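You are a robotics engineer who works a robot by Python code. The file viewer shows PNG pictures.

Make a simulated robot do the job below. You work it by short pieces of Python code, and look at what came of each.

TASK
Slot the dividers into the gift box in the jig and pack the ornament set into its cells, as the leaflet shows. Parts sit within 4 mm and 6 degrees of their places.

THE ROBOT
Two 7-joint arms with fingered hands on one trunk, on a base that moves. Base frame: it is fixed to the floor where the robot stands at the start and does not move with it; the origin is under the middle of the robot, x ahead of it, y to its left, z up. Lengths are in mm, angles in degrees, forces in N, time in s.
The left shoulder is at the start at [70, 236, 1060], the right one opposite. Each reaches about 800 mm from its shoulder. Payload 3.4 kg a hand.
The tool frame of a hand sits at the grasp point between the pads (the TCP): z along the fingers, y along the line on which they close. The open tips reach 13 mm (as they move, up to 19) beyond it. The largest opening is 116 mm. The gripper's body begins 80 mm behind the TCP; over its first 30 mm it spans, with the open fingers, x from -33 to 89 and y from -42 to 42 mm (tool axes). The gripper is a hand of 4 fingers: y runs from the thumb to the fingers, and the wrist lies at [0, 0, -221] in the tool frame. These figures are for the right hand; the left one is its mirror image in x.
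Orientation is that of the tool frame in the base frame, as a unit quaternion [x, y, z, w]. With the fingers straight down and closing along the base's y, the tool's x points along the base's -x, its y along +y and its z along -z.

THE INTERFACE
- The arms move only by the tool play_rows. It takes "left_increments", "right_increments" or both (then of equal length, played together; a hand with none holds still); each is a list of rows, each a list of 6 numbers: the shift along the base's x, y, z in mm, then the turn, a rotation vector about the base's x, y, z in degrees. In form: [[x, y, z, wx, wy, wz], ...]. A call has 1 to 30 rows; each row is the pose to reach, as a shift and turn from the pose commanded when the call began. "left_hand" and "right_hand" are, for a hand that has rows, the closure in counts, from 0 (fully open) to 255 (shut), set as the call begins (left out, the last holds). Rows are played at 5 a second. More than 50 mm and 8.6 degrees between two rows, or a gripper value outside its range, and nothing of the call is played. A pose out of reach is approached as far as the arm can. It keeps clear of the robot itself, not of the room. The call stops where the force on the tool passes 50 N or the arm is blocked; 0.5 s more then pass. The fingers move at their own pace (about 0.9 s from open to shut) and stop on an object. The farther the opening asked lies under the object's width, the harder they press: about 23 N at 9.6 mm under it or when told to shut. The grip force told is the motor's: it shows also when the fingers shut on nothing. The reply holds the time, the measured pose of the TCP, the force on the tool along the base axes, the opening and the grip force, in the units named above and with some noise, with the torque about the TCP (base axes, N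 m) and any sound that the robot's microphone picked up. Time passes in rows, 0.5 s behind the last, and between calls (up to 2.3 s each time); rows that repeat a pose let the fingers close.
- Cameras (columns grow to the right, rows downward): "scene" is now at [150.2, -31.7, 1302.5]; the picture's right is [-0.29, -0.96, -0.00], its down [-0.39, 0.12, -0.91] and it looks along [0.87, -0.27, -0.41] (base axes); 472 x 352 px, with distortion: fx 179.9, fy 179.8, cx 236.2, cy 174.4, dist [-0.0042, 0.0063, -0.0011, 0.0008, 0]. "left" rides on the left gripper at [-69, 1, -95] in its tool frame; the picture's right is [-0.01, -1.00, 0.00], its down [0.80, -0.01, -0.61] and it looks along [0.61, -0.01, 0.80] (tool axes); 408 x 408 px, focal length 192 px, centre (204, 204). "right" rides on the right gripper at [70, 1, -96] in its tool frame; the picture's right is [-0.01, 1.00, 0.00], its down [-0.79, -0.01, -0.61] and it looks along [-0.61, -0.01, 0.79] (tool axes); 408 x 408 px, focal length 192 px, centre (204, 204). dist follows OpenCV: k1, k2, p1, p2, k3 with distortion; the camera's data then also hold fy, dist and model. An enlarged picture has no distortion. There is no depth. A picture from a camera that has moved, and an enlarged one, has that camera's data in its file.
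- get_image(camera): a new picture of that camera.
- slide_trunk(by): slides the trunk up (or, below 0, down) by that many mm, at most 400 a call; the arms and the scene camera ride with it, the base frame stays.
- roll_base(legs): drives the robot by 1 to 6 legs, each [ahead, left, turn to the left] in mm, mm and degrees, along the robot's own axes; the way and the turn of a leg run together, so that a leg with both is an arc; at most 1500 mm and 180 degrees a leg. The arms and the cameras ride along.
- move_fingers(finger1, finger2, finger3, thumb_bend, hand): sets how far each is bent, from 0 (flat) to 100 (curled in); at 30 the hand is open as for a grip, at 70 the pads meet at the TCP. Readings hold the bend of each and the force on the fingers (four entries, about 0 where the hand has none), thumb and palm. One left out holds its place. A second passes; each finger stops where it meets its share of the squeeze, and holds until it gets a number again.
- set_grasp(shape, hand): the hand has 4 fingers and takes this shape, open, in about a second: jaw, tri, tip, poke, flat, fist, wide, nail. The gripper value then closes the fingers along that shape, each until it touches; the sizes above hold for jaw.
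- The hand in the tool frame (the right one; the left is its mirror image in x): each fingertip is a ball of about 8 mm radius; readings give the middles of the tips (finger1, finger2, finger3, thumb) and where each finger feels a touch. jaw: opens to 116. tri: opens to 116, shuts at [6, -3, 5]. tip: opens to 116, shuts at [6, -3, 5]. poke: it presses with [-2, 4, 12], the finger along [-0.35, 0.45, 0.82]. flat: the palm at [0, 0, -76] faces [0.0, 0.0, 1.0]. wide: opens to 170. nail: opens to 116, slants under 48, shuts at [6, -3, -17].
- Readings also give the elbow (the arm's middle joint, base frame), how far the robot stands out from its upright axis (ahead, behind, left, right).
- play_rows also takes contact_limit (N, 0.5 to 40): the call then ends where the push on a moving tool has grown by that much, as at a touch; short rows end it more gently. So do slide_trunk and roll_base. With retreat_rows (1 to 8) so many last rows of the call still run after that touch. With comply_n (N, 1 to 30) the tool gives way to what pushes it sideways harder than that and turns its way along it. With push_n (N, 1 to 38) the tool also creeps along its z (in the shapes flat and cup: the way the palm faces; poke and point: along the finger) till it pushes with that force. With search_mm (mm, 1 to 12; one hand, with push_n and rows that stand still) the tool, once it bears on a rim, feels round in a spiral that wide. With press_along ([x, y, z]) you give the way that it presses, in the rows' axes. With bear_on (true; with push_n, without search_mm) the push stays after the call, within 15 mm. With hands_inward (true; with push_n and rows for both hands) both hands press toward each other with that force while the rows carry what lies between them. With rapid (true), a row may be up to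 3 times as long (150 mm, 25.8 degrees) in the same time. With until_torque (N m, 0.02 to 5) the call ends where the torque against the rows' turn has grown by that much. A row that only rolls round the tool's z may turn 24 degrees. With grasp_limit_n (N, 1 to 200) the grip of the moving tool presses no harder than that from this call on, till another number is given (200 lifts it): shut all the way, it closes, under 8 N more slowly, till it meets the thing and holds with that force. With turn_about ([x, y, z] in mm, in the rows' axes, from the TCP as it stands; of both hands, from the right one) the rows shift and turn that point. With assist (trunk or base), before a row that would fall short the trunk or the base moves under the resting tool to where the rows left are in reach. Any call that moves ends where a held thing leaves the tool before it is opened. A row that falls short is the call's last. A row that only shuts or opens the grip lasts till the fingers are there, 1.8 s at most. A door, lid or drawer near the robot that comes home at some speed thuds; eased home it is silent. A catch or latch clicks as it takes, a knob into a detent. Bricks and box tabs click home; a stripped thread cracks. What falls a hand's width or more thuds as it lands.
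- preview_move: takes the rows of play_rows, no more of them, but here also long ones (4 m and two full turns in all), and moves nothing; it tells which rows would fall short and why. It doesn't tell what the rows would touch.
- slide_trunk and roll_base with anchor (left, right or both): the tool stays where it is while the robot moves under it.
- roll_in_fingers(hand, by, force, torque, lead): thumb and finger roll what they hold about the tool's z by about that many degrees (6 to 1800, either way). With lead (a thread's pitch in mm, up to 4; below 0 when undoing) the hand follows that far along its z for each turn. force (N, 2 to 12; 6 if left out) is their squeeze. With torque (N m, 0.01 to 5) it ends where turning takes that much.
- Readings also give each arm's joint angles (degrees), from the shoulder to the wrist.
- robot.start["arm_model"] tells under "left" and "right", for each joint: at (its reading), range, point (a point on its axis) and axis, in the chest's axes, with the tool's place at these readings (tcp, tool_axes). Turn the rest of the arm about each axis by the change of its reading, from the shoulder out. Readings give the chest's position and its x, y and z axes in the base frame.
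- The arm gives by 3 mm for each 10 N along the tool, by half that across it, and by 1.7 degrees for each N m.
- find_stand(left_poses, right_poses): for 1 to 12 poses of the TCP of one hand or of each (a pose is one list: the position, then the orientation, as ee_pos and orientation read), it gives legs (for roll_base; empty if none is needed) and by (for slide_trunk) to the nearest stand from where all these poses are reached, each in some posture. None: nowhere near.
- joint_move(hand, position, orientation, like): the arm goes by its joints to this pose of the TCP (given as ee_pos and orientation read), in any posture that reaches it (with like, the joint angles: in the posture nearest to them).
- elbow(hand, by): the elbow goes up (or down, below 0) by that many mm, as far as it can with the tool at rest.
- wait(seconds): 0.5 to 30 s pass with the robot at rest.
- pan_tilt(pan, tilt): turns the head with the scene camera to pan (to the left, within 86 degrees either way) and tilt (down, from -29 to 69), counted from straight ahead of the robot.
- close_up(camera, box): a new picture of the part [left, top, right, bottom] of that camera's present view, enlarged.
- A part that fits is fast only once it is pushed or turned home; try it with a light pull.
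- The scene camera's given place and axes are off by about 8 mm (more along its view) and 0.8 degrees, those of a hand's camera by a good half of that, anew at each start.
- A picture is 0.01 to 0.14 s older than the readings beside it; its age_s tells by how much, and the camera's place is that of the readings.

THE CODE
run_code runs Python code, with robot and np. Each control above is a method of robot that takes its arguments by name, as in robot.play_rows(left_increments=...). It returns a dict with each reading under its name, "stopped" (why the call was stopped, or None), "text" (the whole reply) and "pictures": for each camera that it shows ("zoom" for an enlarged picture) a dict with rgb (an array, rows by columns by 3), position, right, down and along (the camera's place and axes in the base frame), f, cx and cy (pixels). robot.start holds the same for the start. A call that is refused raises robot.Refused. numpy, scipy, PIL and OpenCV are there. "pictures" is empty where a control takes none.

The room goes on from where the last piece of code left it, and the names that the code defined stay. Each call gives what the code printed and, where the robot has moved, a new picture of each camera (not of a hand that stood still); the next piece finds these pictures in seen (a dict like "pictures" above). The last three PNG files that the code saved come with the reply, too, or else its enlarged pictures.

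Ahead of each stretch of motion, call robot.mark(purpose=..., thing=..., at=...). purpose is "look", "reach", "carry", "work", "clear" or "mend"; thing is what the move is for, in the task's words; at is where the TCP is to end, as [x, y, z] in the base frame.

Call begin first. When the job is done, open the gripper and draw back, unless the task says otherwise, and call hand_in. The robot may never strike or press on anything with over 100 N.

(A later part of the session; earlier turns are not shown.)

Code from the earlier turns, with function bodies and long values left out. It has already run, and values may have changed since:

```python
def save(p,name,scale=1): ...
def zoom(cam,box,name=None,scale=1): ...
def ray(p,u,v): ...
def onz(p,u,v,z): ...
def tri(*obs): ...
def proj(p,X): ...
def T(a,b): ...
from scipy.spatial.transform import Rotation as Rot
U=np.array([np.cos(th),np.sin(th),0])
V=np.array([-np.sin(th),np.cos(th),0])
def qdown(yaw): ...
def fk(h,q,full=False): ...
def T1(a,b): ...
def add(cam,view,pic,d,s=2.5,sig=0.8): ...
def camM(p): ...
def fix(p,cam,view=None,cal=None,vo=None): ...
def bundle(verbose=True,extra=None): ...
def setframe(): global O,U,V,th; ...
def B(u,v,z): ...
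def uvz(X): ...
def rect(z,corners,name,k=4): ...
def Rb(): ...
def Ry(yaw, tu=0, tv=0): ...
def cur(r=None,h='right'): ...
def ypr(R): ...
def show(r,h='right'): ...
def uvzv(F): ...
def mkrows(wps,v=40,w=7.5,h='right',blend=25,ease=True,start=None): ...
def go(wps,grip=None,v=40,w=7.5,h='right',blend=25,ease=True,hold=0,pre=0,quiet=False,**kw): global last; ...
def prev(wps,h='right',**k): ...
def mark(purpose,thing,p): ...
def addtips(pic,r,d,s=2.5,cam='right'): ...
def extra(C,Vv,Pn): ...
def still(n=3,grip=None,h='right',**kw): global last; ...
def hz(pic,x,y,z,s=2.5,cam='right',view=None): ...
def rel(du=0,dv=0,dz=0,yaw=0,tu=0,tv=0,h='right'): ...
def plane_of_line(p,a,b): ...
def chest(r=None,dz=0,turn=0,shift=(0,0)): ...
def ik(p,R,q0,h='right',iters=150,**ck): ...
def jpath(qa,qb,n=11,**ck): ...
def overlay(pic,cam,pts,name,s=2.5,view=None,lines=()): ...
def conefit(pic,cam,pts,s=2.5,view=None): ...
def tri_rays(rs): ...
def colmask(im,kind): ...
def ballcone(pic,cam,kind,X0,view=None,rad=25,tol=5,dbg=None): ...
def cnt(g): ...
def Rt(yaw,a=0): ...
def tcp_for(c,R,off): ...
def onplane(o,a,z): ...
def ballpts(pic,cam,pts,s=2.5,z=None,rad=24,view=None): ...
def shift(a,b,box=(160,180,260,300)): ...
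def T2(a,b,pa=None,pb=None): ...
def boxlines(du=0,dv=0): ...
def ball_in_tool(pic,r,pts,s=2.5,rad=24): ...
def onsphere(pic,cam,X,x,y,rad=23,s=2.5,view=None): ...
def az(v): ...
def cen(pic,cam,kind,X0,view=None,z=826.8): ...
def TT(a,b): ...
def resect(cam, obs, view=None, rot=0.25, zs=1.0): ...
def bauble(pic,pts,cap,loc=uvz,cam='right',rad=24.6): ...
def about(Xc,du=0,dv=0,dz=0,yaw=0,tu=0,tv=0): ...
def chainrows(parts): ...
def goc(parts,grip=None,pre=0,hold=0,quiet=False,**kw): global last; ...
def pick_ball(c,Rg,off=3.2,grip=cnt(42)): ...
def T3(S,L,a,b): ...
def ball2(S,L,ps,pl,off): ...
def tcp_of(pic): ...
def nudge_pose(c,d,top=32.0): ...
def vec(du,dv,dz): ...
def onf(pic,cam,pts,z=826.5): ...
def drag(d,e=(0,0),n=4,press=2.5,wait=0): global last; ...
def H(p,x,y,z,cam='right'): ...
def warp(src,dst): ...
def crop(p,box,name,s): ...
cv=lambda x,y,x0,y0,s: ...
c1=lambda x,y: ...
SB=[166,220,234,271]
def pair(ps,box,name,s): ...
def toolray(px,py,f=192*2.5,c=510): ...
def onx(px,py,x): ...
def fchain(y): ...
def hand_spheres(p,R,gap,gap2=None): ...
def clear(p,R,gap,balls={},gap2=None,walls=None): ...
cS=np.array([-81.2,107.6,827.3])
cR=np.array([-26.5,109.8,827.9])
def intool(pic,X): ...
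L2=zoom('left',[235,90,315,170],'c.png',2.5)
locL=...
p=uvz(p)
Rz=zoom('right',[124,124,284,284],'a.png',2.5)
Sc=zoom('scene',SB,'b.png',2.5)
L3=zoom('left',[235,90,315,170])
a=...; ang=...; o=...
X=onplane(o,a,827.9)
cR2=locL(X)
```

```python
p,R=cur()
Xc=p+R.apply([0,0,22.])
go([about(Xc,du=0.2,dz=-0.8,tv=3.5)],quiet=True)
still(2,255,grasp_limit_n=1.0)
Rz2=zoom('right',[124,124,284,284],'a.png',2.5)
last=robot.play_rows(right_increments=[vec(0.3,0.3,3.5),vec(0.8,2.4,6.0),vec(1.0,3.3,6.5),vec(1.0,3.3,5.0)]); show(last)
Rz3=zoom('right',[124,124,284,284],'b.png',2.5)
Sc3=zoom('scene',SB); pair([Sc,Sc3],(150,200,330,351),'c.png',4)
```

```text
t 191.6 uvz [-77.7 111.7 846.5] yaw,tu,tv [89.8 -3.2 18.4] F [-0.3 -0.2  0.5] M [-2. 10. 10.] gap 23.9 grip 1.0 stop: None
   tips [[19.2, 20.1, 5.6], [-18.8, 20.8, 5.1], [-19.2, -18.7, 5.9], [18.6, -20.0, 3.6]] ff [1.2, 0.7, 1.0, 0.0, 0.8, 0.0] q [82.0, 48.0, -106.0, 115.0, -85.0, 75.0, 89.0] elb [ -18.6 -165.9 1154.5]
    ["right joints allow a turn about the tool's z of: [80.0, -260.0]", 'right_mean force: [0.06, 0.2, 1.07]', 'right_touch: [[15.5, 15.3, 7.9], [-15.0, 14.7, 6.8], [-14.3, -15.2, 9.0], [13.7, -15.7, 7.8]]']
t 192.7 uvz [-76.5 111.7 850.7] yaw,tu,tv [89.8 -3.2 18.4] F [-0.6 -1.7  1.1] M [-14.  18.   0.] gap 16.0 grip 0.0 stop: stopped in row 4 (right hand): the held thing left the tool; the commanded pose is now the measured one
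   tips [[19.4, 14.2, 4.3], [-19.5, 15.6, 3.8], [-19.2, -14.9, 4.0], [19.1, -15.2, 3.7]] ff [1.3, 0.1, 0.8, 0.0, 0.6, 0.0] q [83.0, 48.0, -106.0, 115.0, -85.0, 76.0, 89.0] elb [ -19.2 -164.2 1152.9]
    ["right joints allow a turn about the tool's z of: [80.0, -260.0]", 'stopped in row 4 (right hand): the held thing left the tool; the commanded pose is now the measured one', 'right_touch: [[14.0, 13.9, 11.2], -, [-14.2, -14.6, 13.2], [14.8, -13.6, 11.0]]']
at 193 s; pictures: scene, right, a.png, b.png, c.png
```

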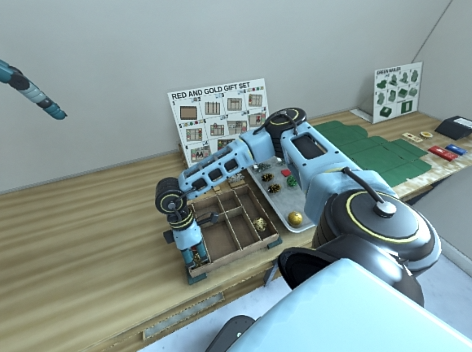

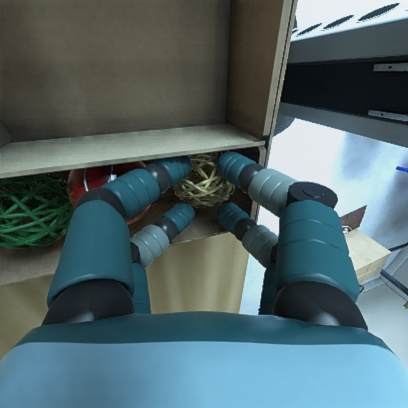

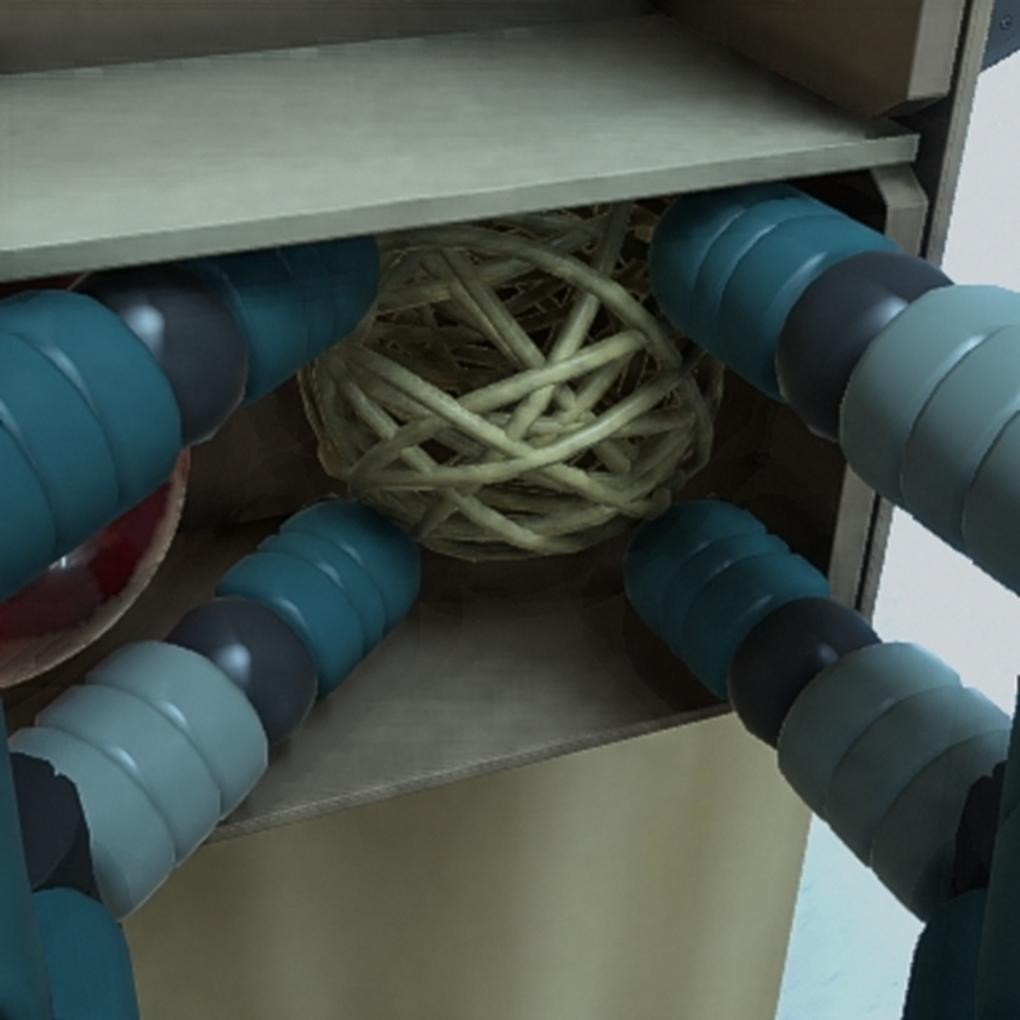

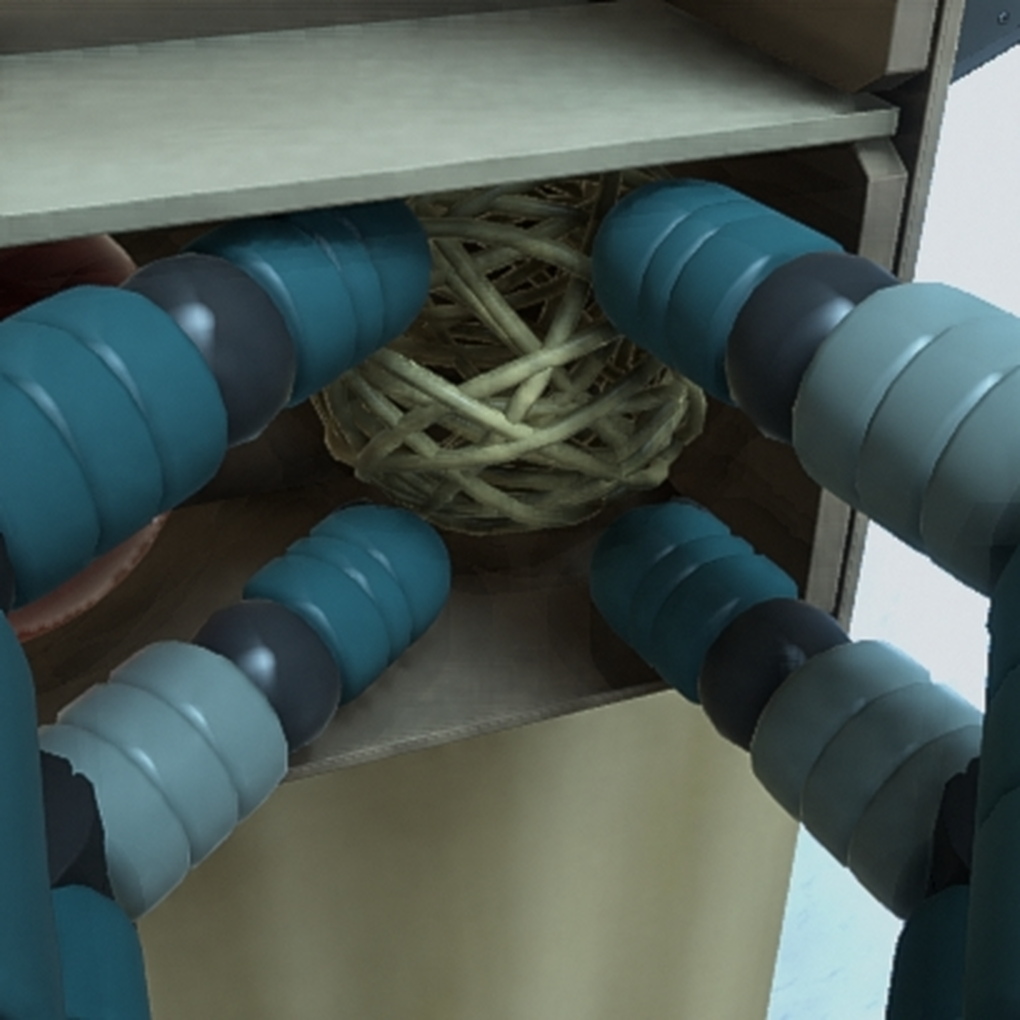

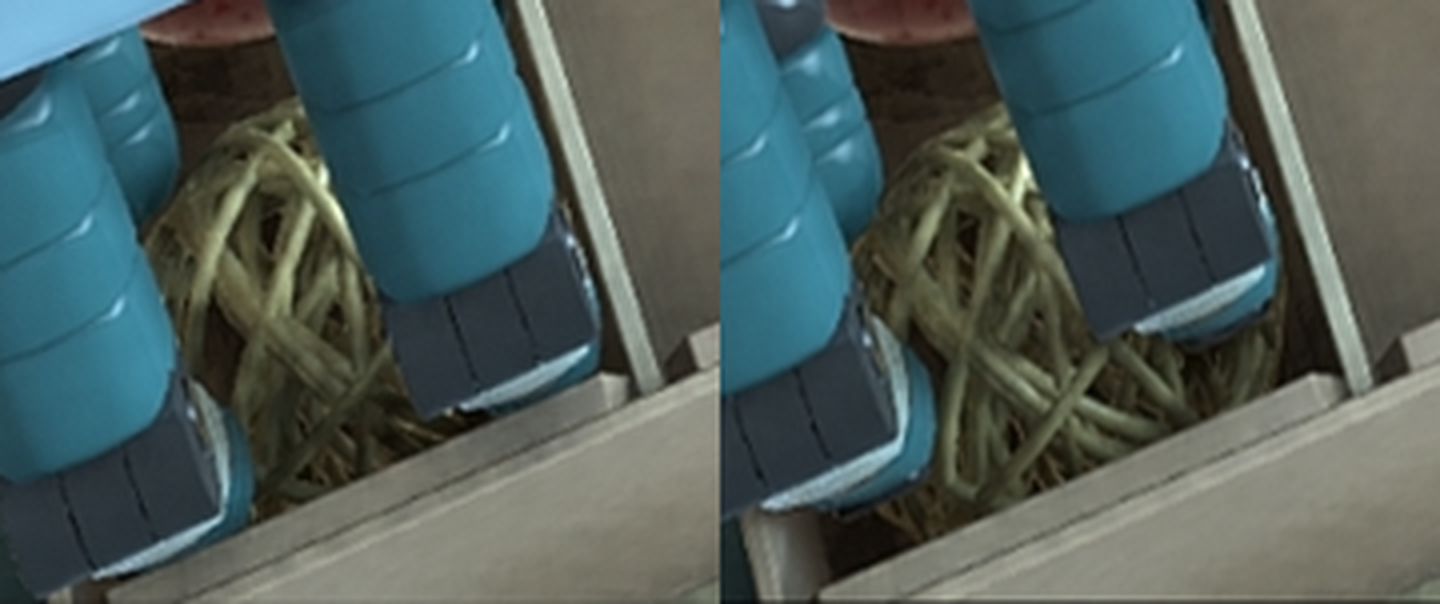

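```python
for uc in (-81,-78,-75,-72):
  for h in (10,12.5):
    best=None
    for tau in np.arange(0,40,2.):
        Rg=Ry(90,-2,tau); y=np.sqrt(31.8**2-19**2-h*h); pg=np.array(tcp_for([uc,108.5,826.8],Rg,[0,0,h+4.6]))
        c=clear(pg,Rg,2*y-16+1,{'red':(cR2,24.6)})
        if c.get('frontliner',6)>0 and c.get('frontwall',6)>0: best=(tau,c); break
    print(uc,h,best)
o,a,ang=conefit(Rz3,'right',[(310,400),(328,450),(370,487),(440,527),(500,535),(570,525),(640,495),(675,460),(703,425),(706,400)])
X=onplane(o,a,827.0); print('ball',np.round(uvz(X),1),np.linalg.norm(X-o)*np.sin(ang),intool(Rz3,X),'tcp',uvz(tcp_of(Rz3)[0]))
print('d1 far',H(Rz3,0,247,853.8),H(Rz3,895,132,853.8),'liner',H(Rz3,870,185,854.2),H(Rz3,812,570,854.2))
```

```text
-81 10 (np.float64(28.0), {'red': -12.0, 'd1': -1.0, 'leftwall': 0.1, 'frontliner': 0.9, 'frontwall': 4.4})
-81 12.5 (np.float64(24.0), {'red': -8.0, 'd1': -0.6, 'leftwall': 0.4, 'frontliner': 0.9, 'frontwall': 4.4})
-78 10 (np.float64(22.0), {'red': -9.6, 'd1': -0.7, 'leftwall': 0.4, 'frontliner': 0.5, 'frontwall': 3.9})
-78 12.5 (np.float64(18.0), {'red': -5.7, 'd1': -0.2, 'frontliner': 0.4, 'leftwall': 1.1, 'frontwall': 3.6})
-75 10 (np.float64(18.0), {'red': -8.7, 'd1': -0.4, 'frontliner': 0.9, 'leftwall': 0.9, 'frontwall': 4.4})
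-75 12.5 (np.float64(14.0), {'red': -5.0, 'd1': -0.0, 'frontliner': 0.6, 'leftwall': 1.5, 'frontwall': 4.0})
-72 10 (np.float64(14.0), {'red': -8.2, 'd1': -0.2, 'leftwall': 1.3, 'frontliner': 1.4, 'frontwall': 4.7})
-72 12.5 (np.float64(10.0), {'red': -4.6, 'd1': 0.1, 'frontliner': 0.8, 'leftwall': 1.8, 'frontwall': 4.1})
ball [-84.5 107.9 827. ] 24.333231925872724 [ 4.  -0.7 25.7] tcp [-77.2 113.1 851.4]
d1 far [-36.5  81.9 853.8] [-112.6   81.6  853.8] liner [-110.6   86.1  854.2] [-110.9  130.   854.2]
at 193 s; pictures: none, as the robot has not moved
```

```python
def sock(c,yaw,gap,tu=0,tv=0,tw=0):
    R=Rb()*Rot.from_euler('z',tw,degrees=True)*Rb().inv()*Ry(yaw,tu,tv); y=gap/2+8 if gap>0 else 6.; h=np.sqrt(31.8**2-19**2-y*y)
    return np.array(tcp_for(c,R,[0,0,h+4.6])),R
for gap in (0,4,8):
  for tv in (0,6,10):
    out=[]
    for tw in (-50,-35,-20,0,20,35,50):
        c=np.array([-81.2,107.6,826.8])+np.array([1,3.2,0])*np.clip((tw+35)/70,0,1)
        pg,R=sock(c,180,gap,0,tv,tw); cl=clear(pg,R,gap if gap else -4,{'red':(cR,24.6)}); k=list(cl)[:1]
        out.append('%s %s'%(k[0][:6],cl[k[0]]) if k else 'ok')
    print(gap,tv,out)
```

```text
0 0 ['d1 -3.1', 'frontl -3.3', 'frontl -2.9', 'frontl -0.5', 'frontl -2.4', 'frontl -2.4', 'leftwa -1.6']
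0 6 ['d1 -6.1', 'd1 -4.5', 'd1 -1.6', 'frontl 2.2', 'leftwa -0.5', 'leftwa -3.4', 'leftwa -4.9']
0 10 ['d1 -7.5', 'd1 -6.5', 'd1 -3.3', 'd1 3.3', 'leftwa -2.0', 'leftwa -5.5', 'leftwa -6.8']
4 0 ['d1 -5.7', 'frontl -5.7', 'frontl -4.5', 'frontl -0.5', 'frontl -4.0', 'frontl -4.8', 'frontl -4.4']
4 6 ['d1 -8.0', 'd1 -6.8', 'd1 -4.6', 'd1 1.0', 'leftwa -3.7', 'leftwa -6.2', 'leftwa -7.3']
4 10 ['d1 -8.0', 'd1 -7.9', 'd1 -5.8', 'd1 0.0', 'leftwa -5.2', 'leftwa -7.4', 'leftwa -8.0']
8 0 ['d1 -7.1', 'frontl -7.1', 'frontl -5.3', 'frontl -0.5', 'frontl -4.7', 'frontl -6.1', 'frontl -5.9']
8 6 ['d1 -8.0', 'd1 -8.0', 'd1 -6.4', 'd1 -0.9', 'leftwa -5.3', 'leftwa -7.7', 'leftwa -8.0']
8 10 ['d1 -8.0', 'd1 -8.0', 'd1 -7.5', 'd1 -1.7', 'leftwa -7.0', 'leftwa -8.0', 'leftwa -8.0']
at 193 s; pictures: none, as the robot has not moved
```

```python
def sock2(c,yaw,gap,tu=0,tv=0):
    R=Ry(yaw,tu,tv); y=gap/2+8 if gap>0 else 6.; h=np.sqrt(31.8**2-19**2-y*y)
    return np.array(tcp_for(c,R,[0,0,h+4.6])),R
for gap in (0,6):
  for dv,tu in ((0,-3),(0,-5),(1.5,-2),(3,0)):
    out=[]
    for tw in (-40,-25,-12,0,12,25,40):
        c=np.array([-81.0,107.6+dv,826.8])
        pg,R=sock2(c,90+tw,gap,tu,4); cl=clear(pg,R,gap if gap else -4,{'red':(cR2,24.6)}); k=list(cl)[:1]
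        out.append('%s %s'%(k[0][:6],cl[k[0]]) if k else 'ok')
    print(gap,dv,tu,out)
```

```text
0 0 -3 ['leftwa -1.2', 'd1 -1.5', 'd1 -1.1', 'd1 0.1', 'd1 -0.9', 'd1 -1.5', 'd1 -1.4']
0 0 -5 ['leftwa -2.6', 'leftwa -1.7', 'leftwa -0.1', 'd1 1.0', 'leftwa -0.4', 'leftwa -2.2', 'leftwa -2.6']
0 1.5 -2 ['leftwa -1.6', 'leftwa -1.1', 'd1 -0.1', 'd1 1.2', 'd1 -0.0', 'leftwa -1.4', 'leftwa -1.5']
0 3 0 ['leftwa -1.6', 'leftwa -1.1', 'leftwa -0.0', 'leftwa 1.7', 'leftwa -0.2', 'leftwa -1.4', 'leftwa -1.4']
6 0 -3 ['d1 -4.5', 'd1 -4.1', 'd1 -2.4', 'd1 0.0', 'd1 -2.2', 'd1 -3.7', 'd1 -4.5']
6 0 -5 ['leftwa -5.3', 'leftwa -3.7', 'd1 -1.3', 'd1 0.8', 'leftwa -1.7', 'leftwa -4.5', 'leftwa -5.7']
6 1.5 -2 ['leftwa -4.7', 'd1 -3.3', 'd1 -1.5', 'd1 1.1', 'leftwa -1.2', 'leftwa -3.6', 'leftwa -4.8']
6 3 0 ['leftwa -4.6', 'leftwa -3.3', 'leftwa -1.1', 'leftwa 1.7', 'leftwa -1.5', 'leftwa -3.8', 'leftwa -4.7']
at 193 s; pictures: none, as the robot has not moved
```

```python
p,R=cur(); print(uvz(p))
pp,RR=tcp_of(Rz3); Xc=uvz((p+pp)/2+R.apply([0.3,0,25.3])); print(Xc)
Rs=Ry(78,-4,4); t1=np.array(tcp_for(Xc,Rs,[0,0,29.8]))
go([(tuple(uvz(p)+[0,-0.3,7]),Ry(87,-3.4,14)),(tuple(t1+[0,0,4]),Rs),(tuple(t1+[0,0,1.5]),Rs)],grip=255,v=6,w=6,blend=2,grasp_limit_n=10,quiet=True)
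still(4,push_n=2.5,press_along=[0,0,-1])
Rz=zoom('right',[124,124,284,284],'a.png',2.5)
Sc=zoom('scene',SB,'b.png',2.5)
```

```text
[-76.5 111.7 850.7]
[-84.8 110.8 827.1]
t 195.7 uvz [-84.  113.1 858.4] yaw,tu,tv [77.9 -4.1  4. ] F [-0.4 -1.2  4.3] M [-45.  22.   0.] gap 0.0 grip 10.6 stop: None
   tips [[19.7, 5.0, 4.3], [-18.8, 5.1, 4.1], [-18.7, -5.2, 5.1], [19.9, -5.9, 3.6]] ff [0.0, 0.0, 0.1, 0.0, 0.0, 0.1] q [86.0, 46.0, -108.0, 126.0, -100.0, 78.0, 118.0] elb [ -12.  -157.  1168.2]
    ["right joints allow a turn about the tool's z of: [50.0, -290.0]", 'right_mean force: [-0.48, -0.62, 2.76]']
at 196 s; pictures: scene, right, a.png, b.png
```

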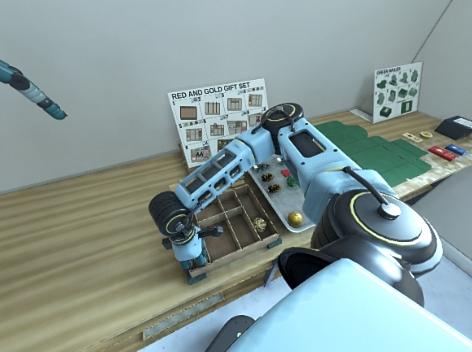

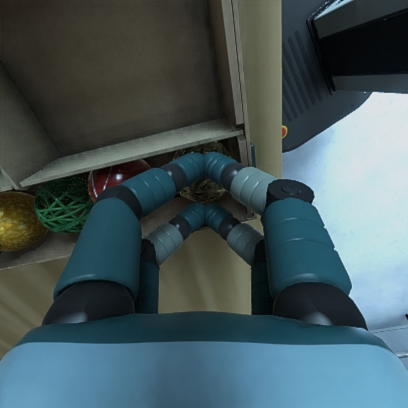

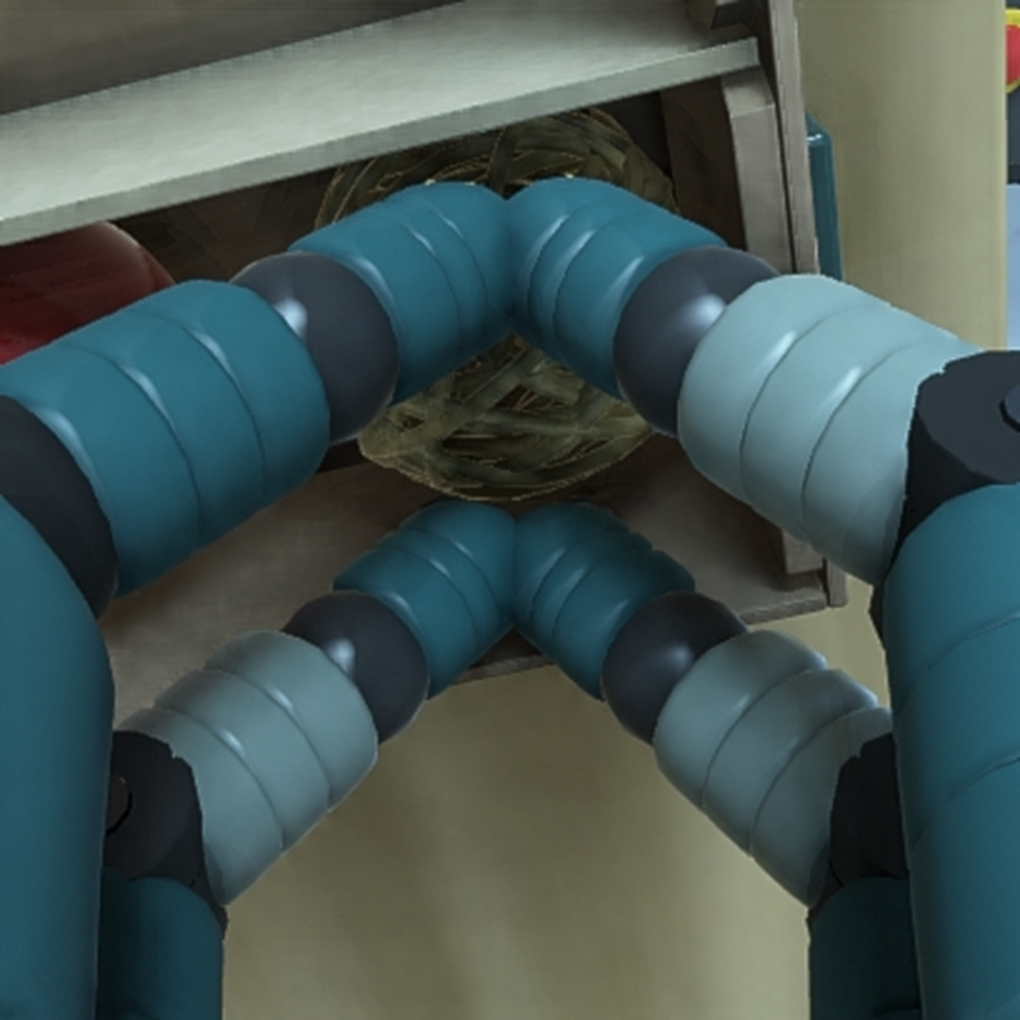

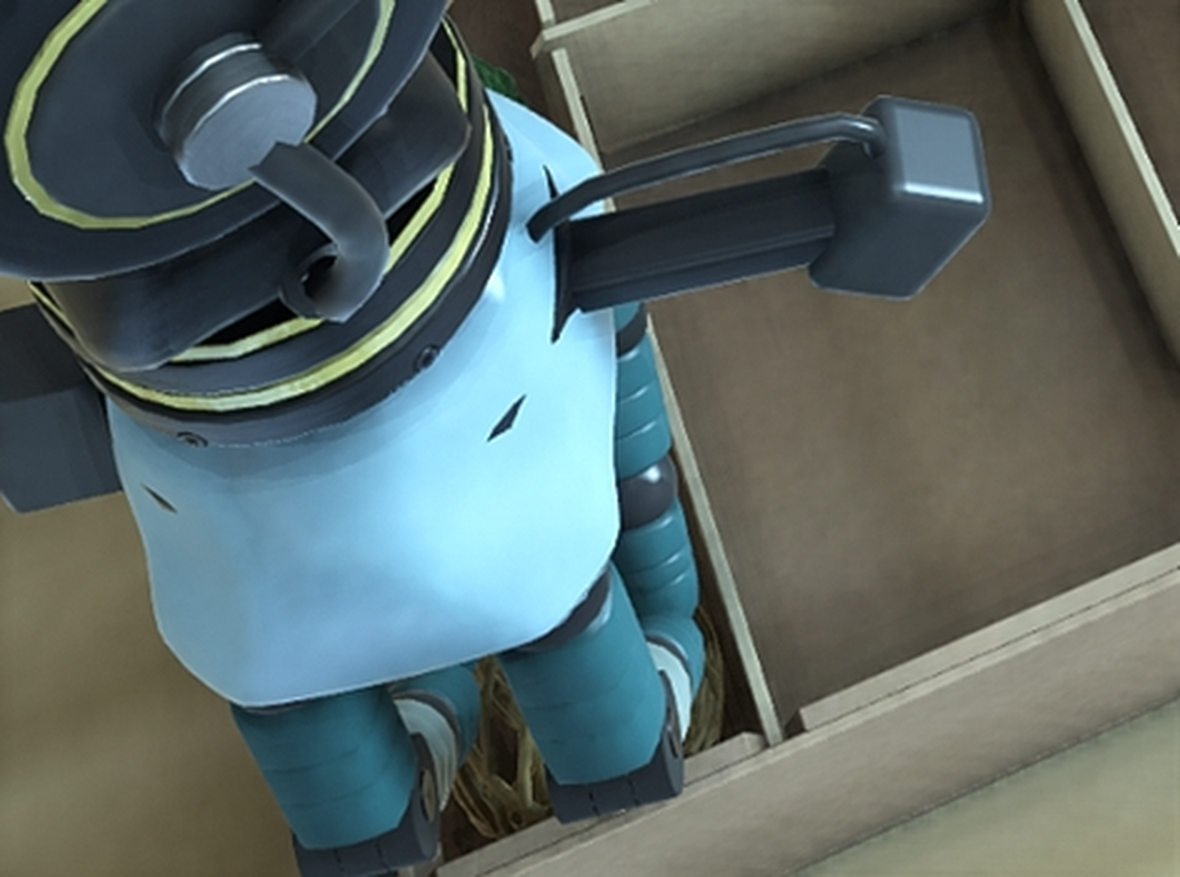

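```python
o,a,ang=conefit(Rz,'right',[(315,220),(335,172),(362,452),(400,478),(450,497),(500,502),(570,488),(620,460),(650,432),(675,185),(640,140),(600,112)])
X=onplane(o,a,827.0); print('ball',np.round(uvz(X),1),np.linalg.norm(X-o)*np.sin(ang),intool(Rz,X),'tcp',uvz(tcp_of(Rz)[0]))
print('d1 far',H(Rz,0,246,853.8),H(Rz,757,62,853.8),'liner',H(Rz,730,122,854.2),H(Rz,787,572,854.2),'wall outer',H(Rz,843,607,855.2),H(Rz,470,680,855.2))
print('scene d1',H(Sc,773,740,853.8,'scene'),H(Sc,559,52,853.8,'scene'),'liner',H(Sc,741,733,854.2,'scene'))
L3=zoom('left',[225,130,285,190],'a.png',2.5)
p,R=cur(); pts={}
for i,S_ in enumerate(hand_spheres(uvz(p),R,-4)):
    for j in (0,4,14): pts['%d.%d'%(i,j)]=B(*S_[j,:3])
overlay(L3,'left',pts,'a.png',lines=boxlines()); overlay(Sc,'scene',pts,'b.png',lines=boxlines())
```

```text
ball [-84.9 108.8 827. ] 23.75024379584937 [ 3.4 -1.7 32.2] tcp [-83.7 114.7 858.9]
d1 far [-43.5  81.9 853.8] [-112.5   81.5  853.8] liner [-109.5   85.9  854.2] [-109.8  135.7  854.2] wall outer [-115.2  141.3  855.2] [-72.9 141.  855.2]
scene d1 [-112.7   82.5  853.8] [ 22.5  82.3 853.8] liner [-109.8   87.   854.2]
at 196 s; pictures: a.png, b.png
```

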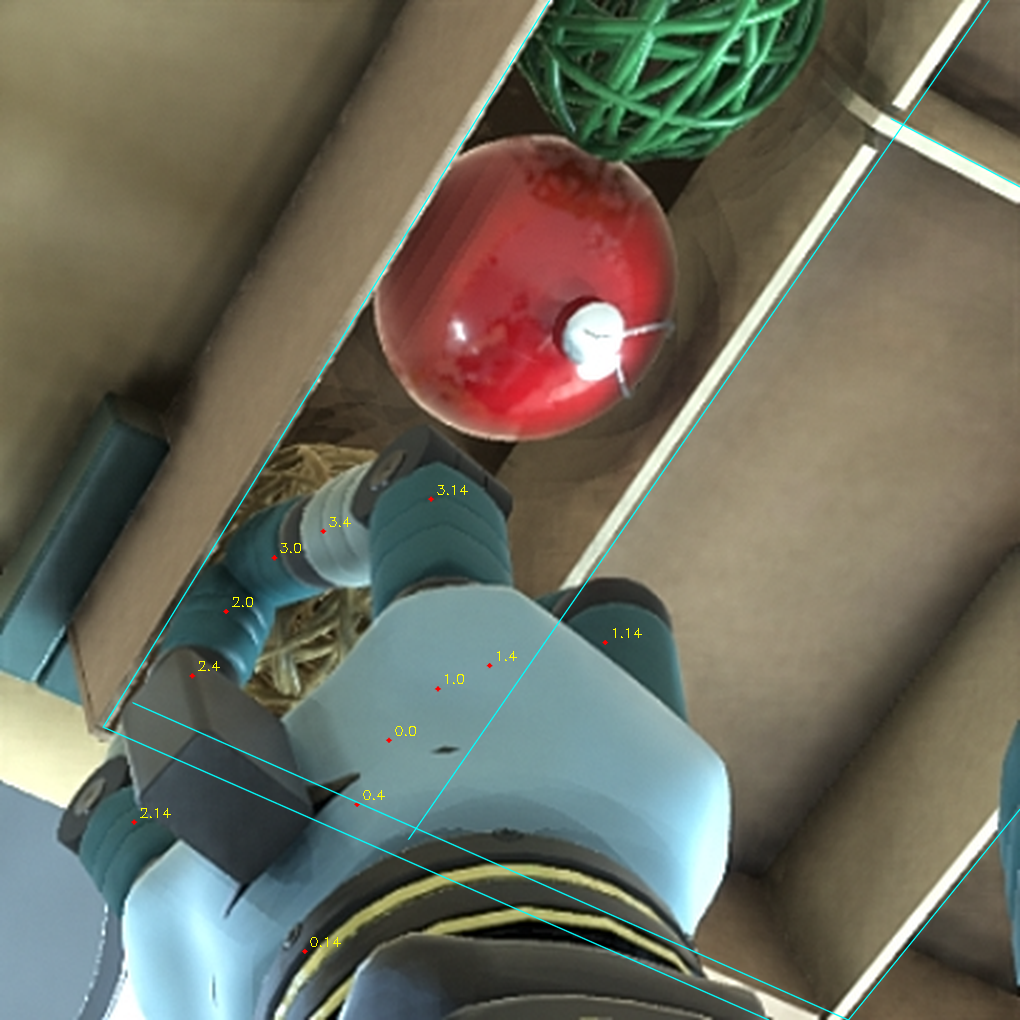

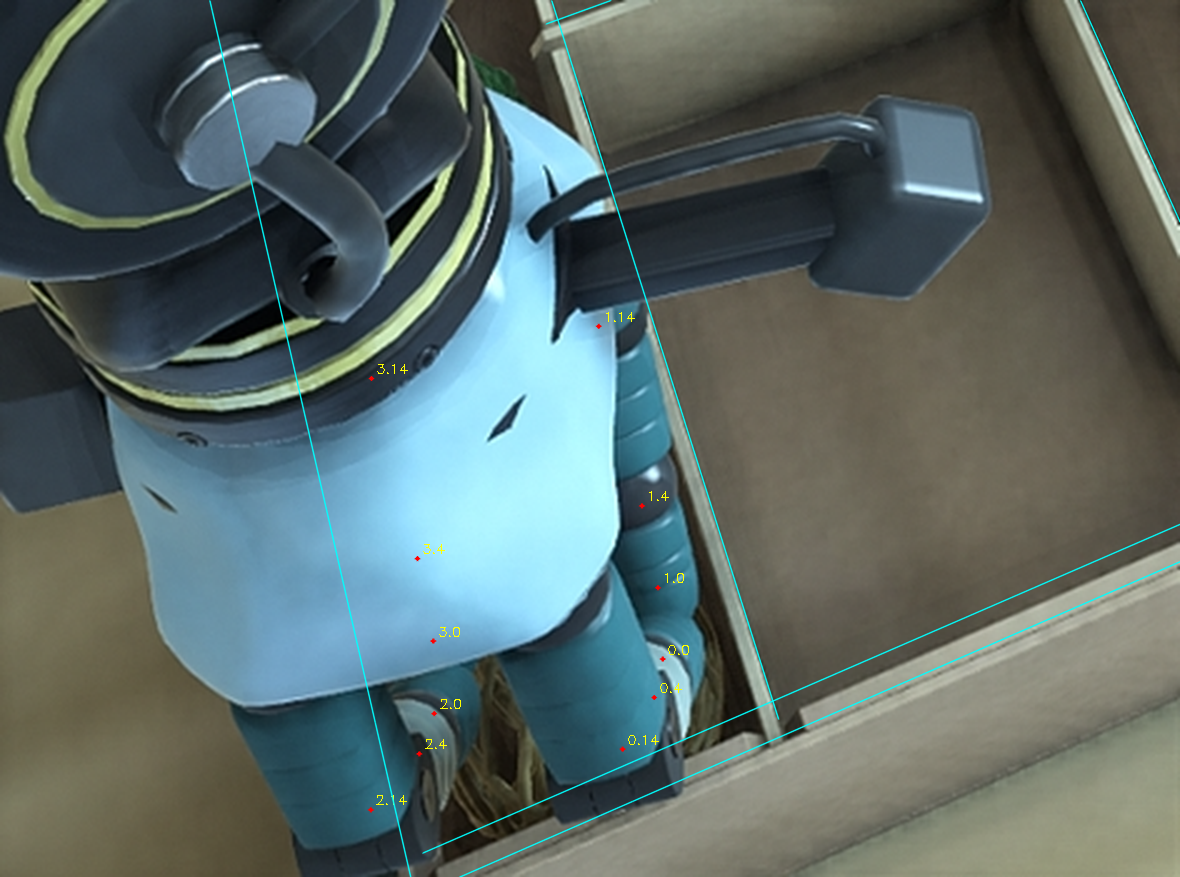

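```python
p0,R0=cur(); Xc=p0+R0.apply([0,0,30.5])
def prow(yaw,tu,tv,du,dv):
    R=Ry(yaw,tu,tv); P=Xc+U*du+V*dv-R.apply([0,0,30.5]); d=P-p0; d[2]=0
    return [float(x) for x in np.concatenate([d,np.degrees((R*R0.inv()).as_rotvec())])]
seq=[(81,-2.8,4,0,0),(86,-1.8,4,0.1,0.1),(92,-1.2,4,0.3,0.5),(98,-0.8,4,0.5,0.9),(102,-0.5,4,0.6,1.2),(102,-0.5,4,0.6,1.2),(97,-0.2,4,0.7,1.5),(91,0,4,0.9,1.9),(85,0.2,4,1.0,2.2),(79,0.4,4,1.1,2.4),(79,0.4,4,1.1,2.4),(84,0.4,4,1.2,2.5),(90,0.4,4,1.2,2.6)]
last=robot.play_rows(right_increments=[prow(*s_) for s_ in seq],push_n=2.5,press_along=[0,0,-1]); show(last)
Rz2=zoom('right',[124,124,284,284],'a.png',2.5)
Sc2=zoom('scene',SB,'b.png',2.5)
```

```text
t 199.0 uvz [-81.6 113.  858.6] yaw,tu,tv [89.9  0.4  3.9] F [ 0.1 -0.3  1.4] M [ 20.   4. -50.] gap 0.0 grip 10.3 stop: None
   tips [[19.7, 5.0, 4.3], [-18.8, 5.1, 4.1], [-18.7, -5.2, 5.1], [19.9, -5.9, 3.6]] ff [0.1, 0.1, 0.0, 0.0, 0.0, 0.0] q [85.0, 50.0, -107.0, 128.0, -103.0, 74.0, 104.0] elb [ -19.7 -175.4 1163.6]
    ["right joints allow a turn about the tool's z of: [70.0, -270.0]"]
at 199 s; pictures: scene, right, a.png, b.png
```

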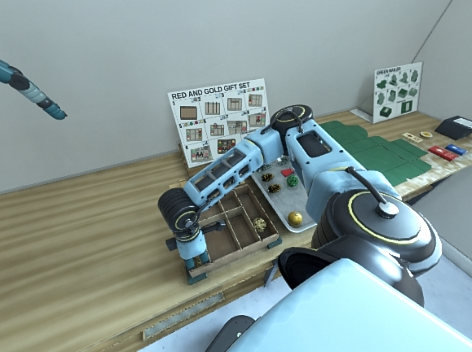

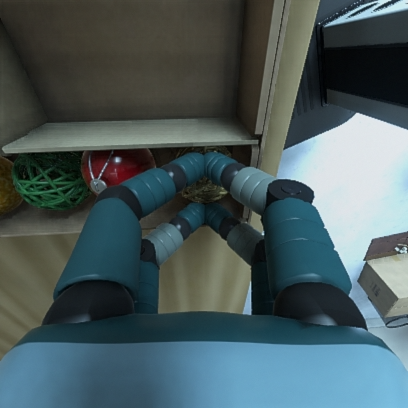

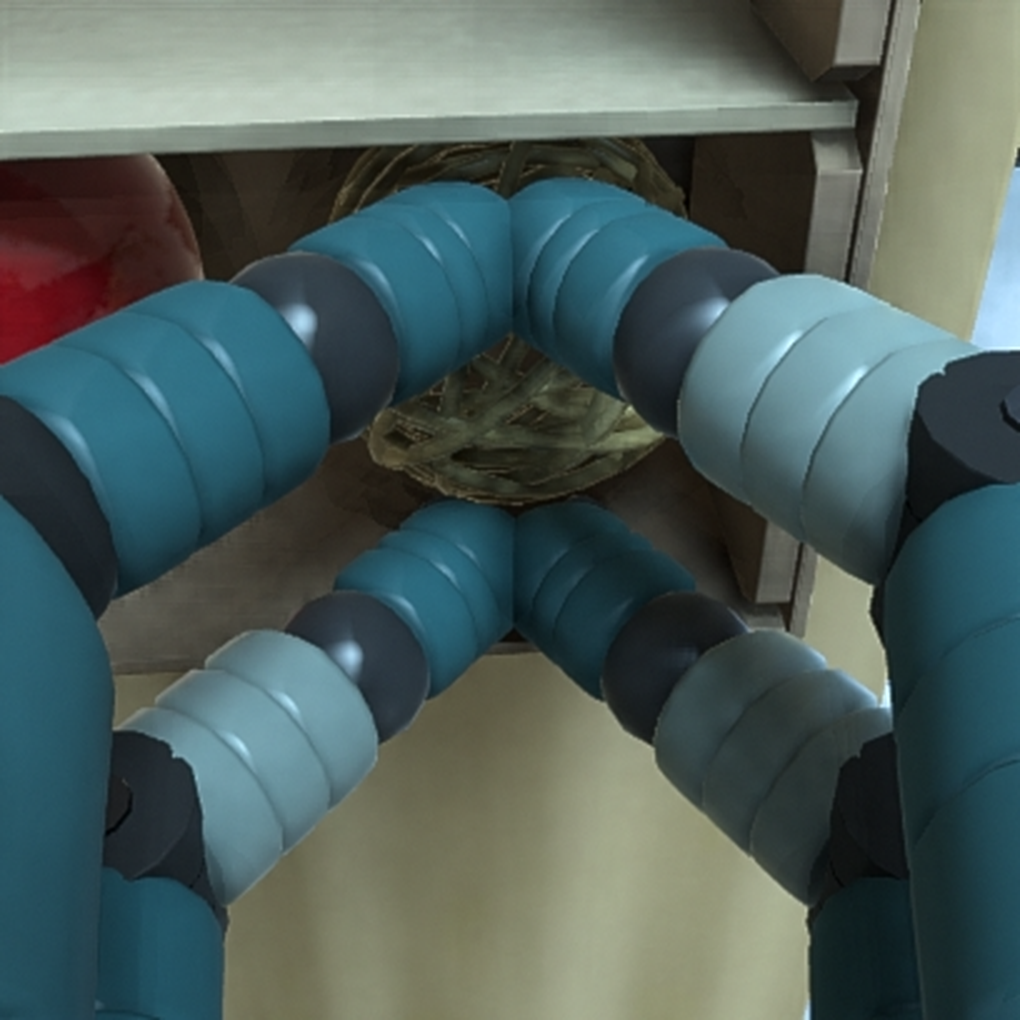

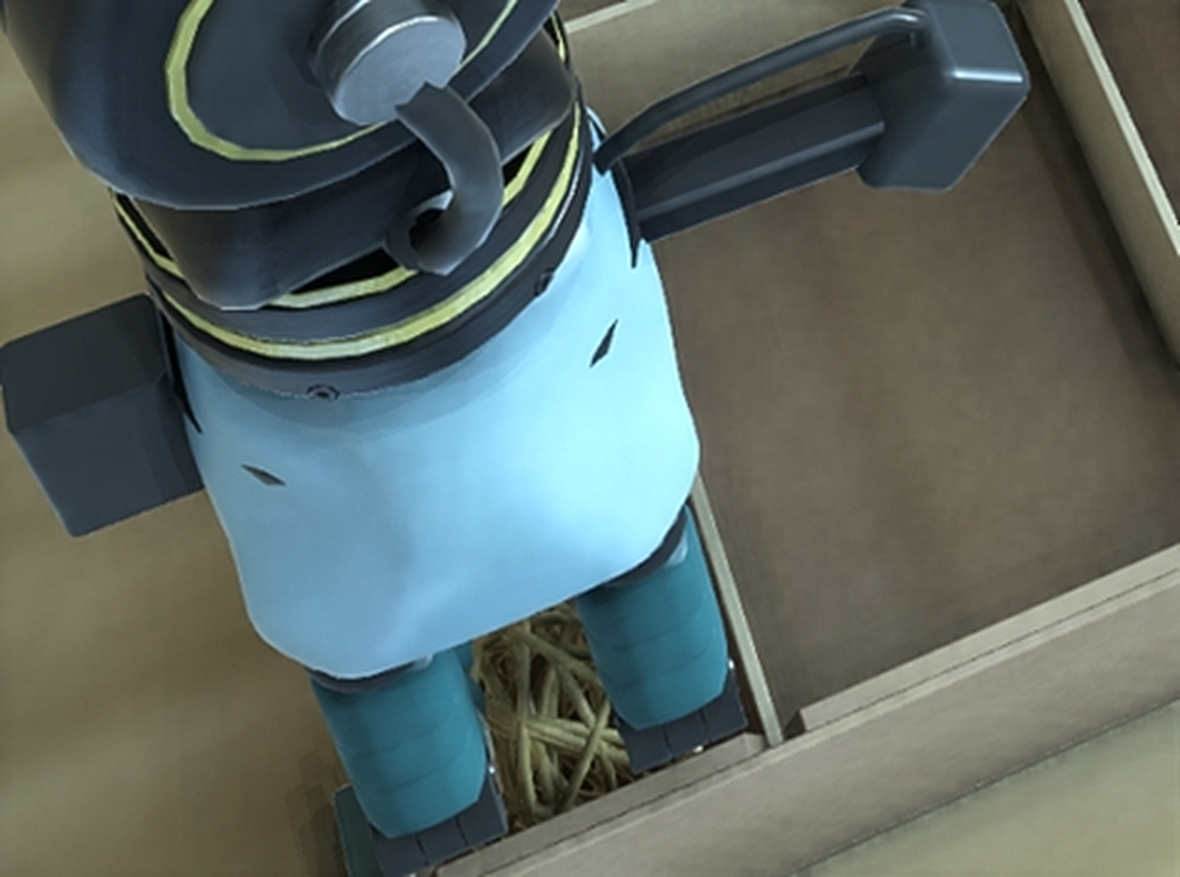

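```python
p,R=cur(); p=uvz(p)
Rn2=Ry(90,-6,0)
BO2=np.array([-2.2,1.8,0])
capR=np.array([-19.6,102.9,856.3])
tg=np.array(tcp_for(capR+BO2+[0,0,8+10],Rn2,[-19,0,4.5])); print(tg)
mark('mend','red bauble, left column',tg-[0,0,10])
go([((p[0],p[1],p[2]+12),None),((p[0]+12,p[1]-6,884),None),(tuple(tg),Rn2)],v=20,blend=6)
Rz=zoom('right',[124,124,284,284],'a.png',2.5)
Sc2=zoom('scene',SB,'b.png',2.5); L3=zoom('left',[225,130,285,190],'c.png',2.5)
```

```text
[-21.8  86.3 880.8]
t 200.9 uvz [-22.3  86.8 879. ] yaw,tu,tv [89.7 -6.   0.3] F [-0.6  0.5 -0.9] M [ 14. -18. -10.] gap 0.0 grip 9.8 stop: None
   tips [[19.7, 5.0, 4.3], [-18.8, 5.1, 4.1], [-18.7, -5.2, 5.1], [19.9, -5.9, 3.6]] ff [0.0, 0.1, 0.1, 0.0, 0.1, 0.0] q [89.0, 52.0, -106.0, 122.0, -99.0, 82.0, 96.0] elb [ -24.9 -184.9 1177.6]
    ["right joints allow a turn about the tool's z of: [70.0, -260.0]"]
at 201 s; pictures: scene, right, a.png, b.png, c.png
```

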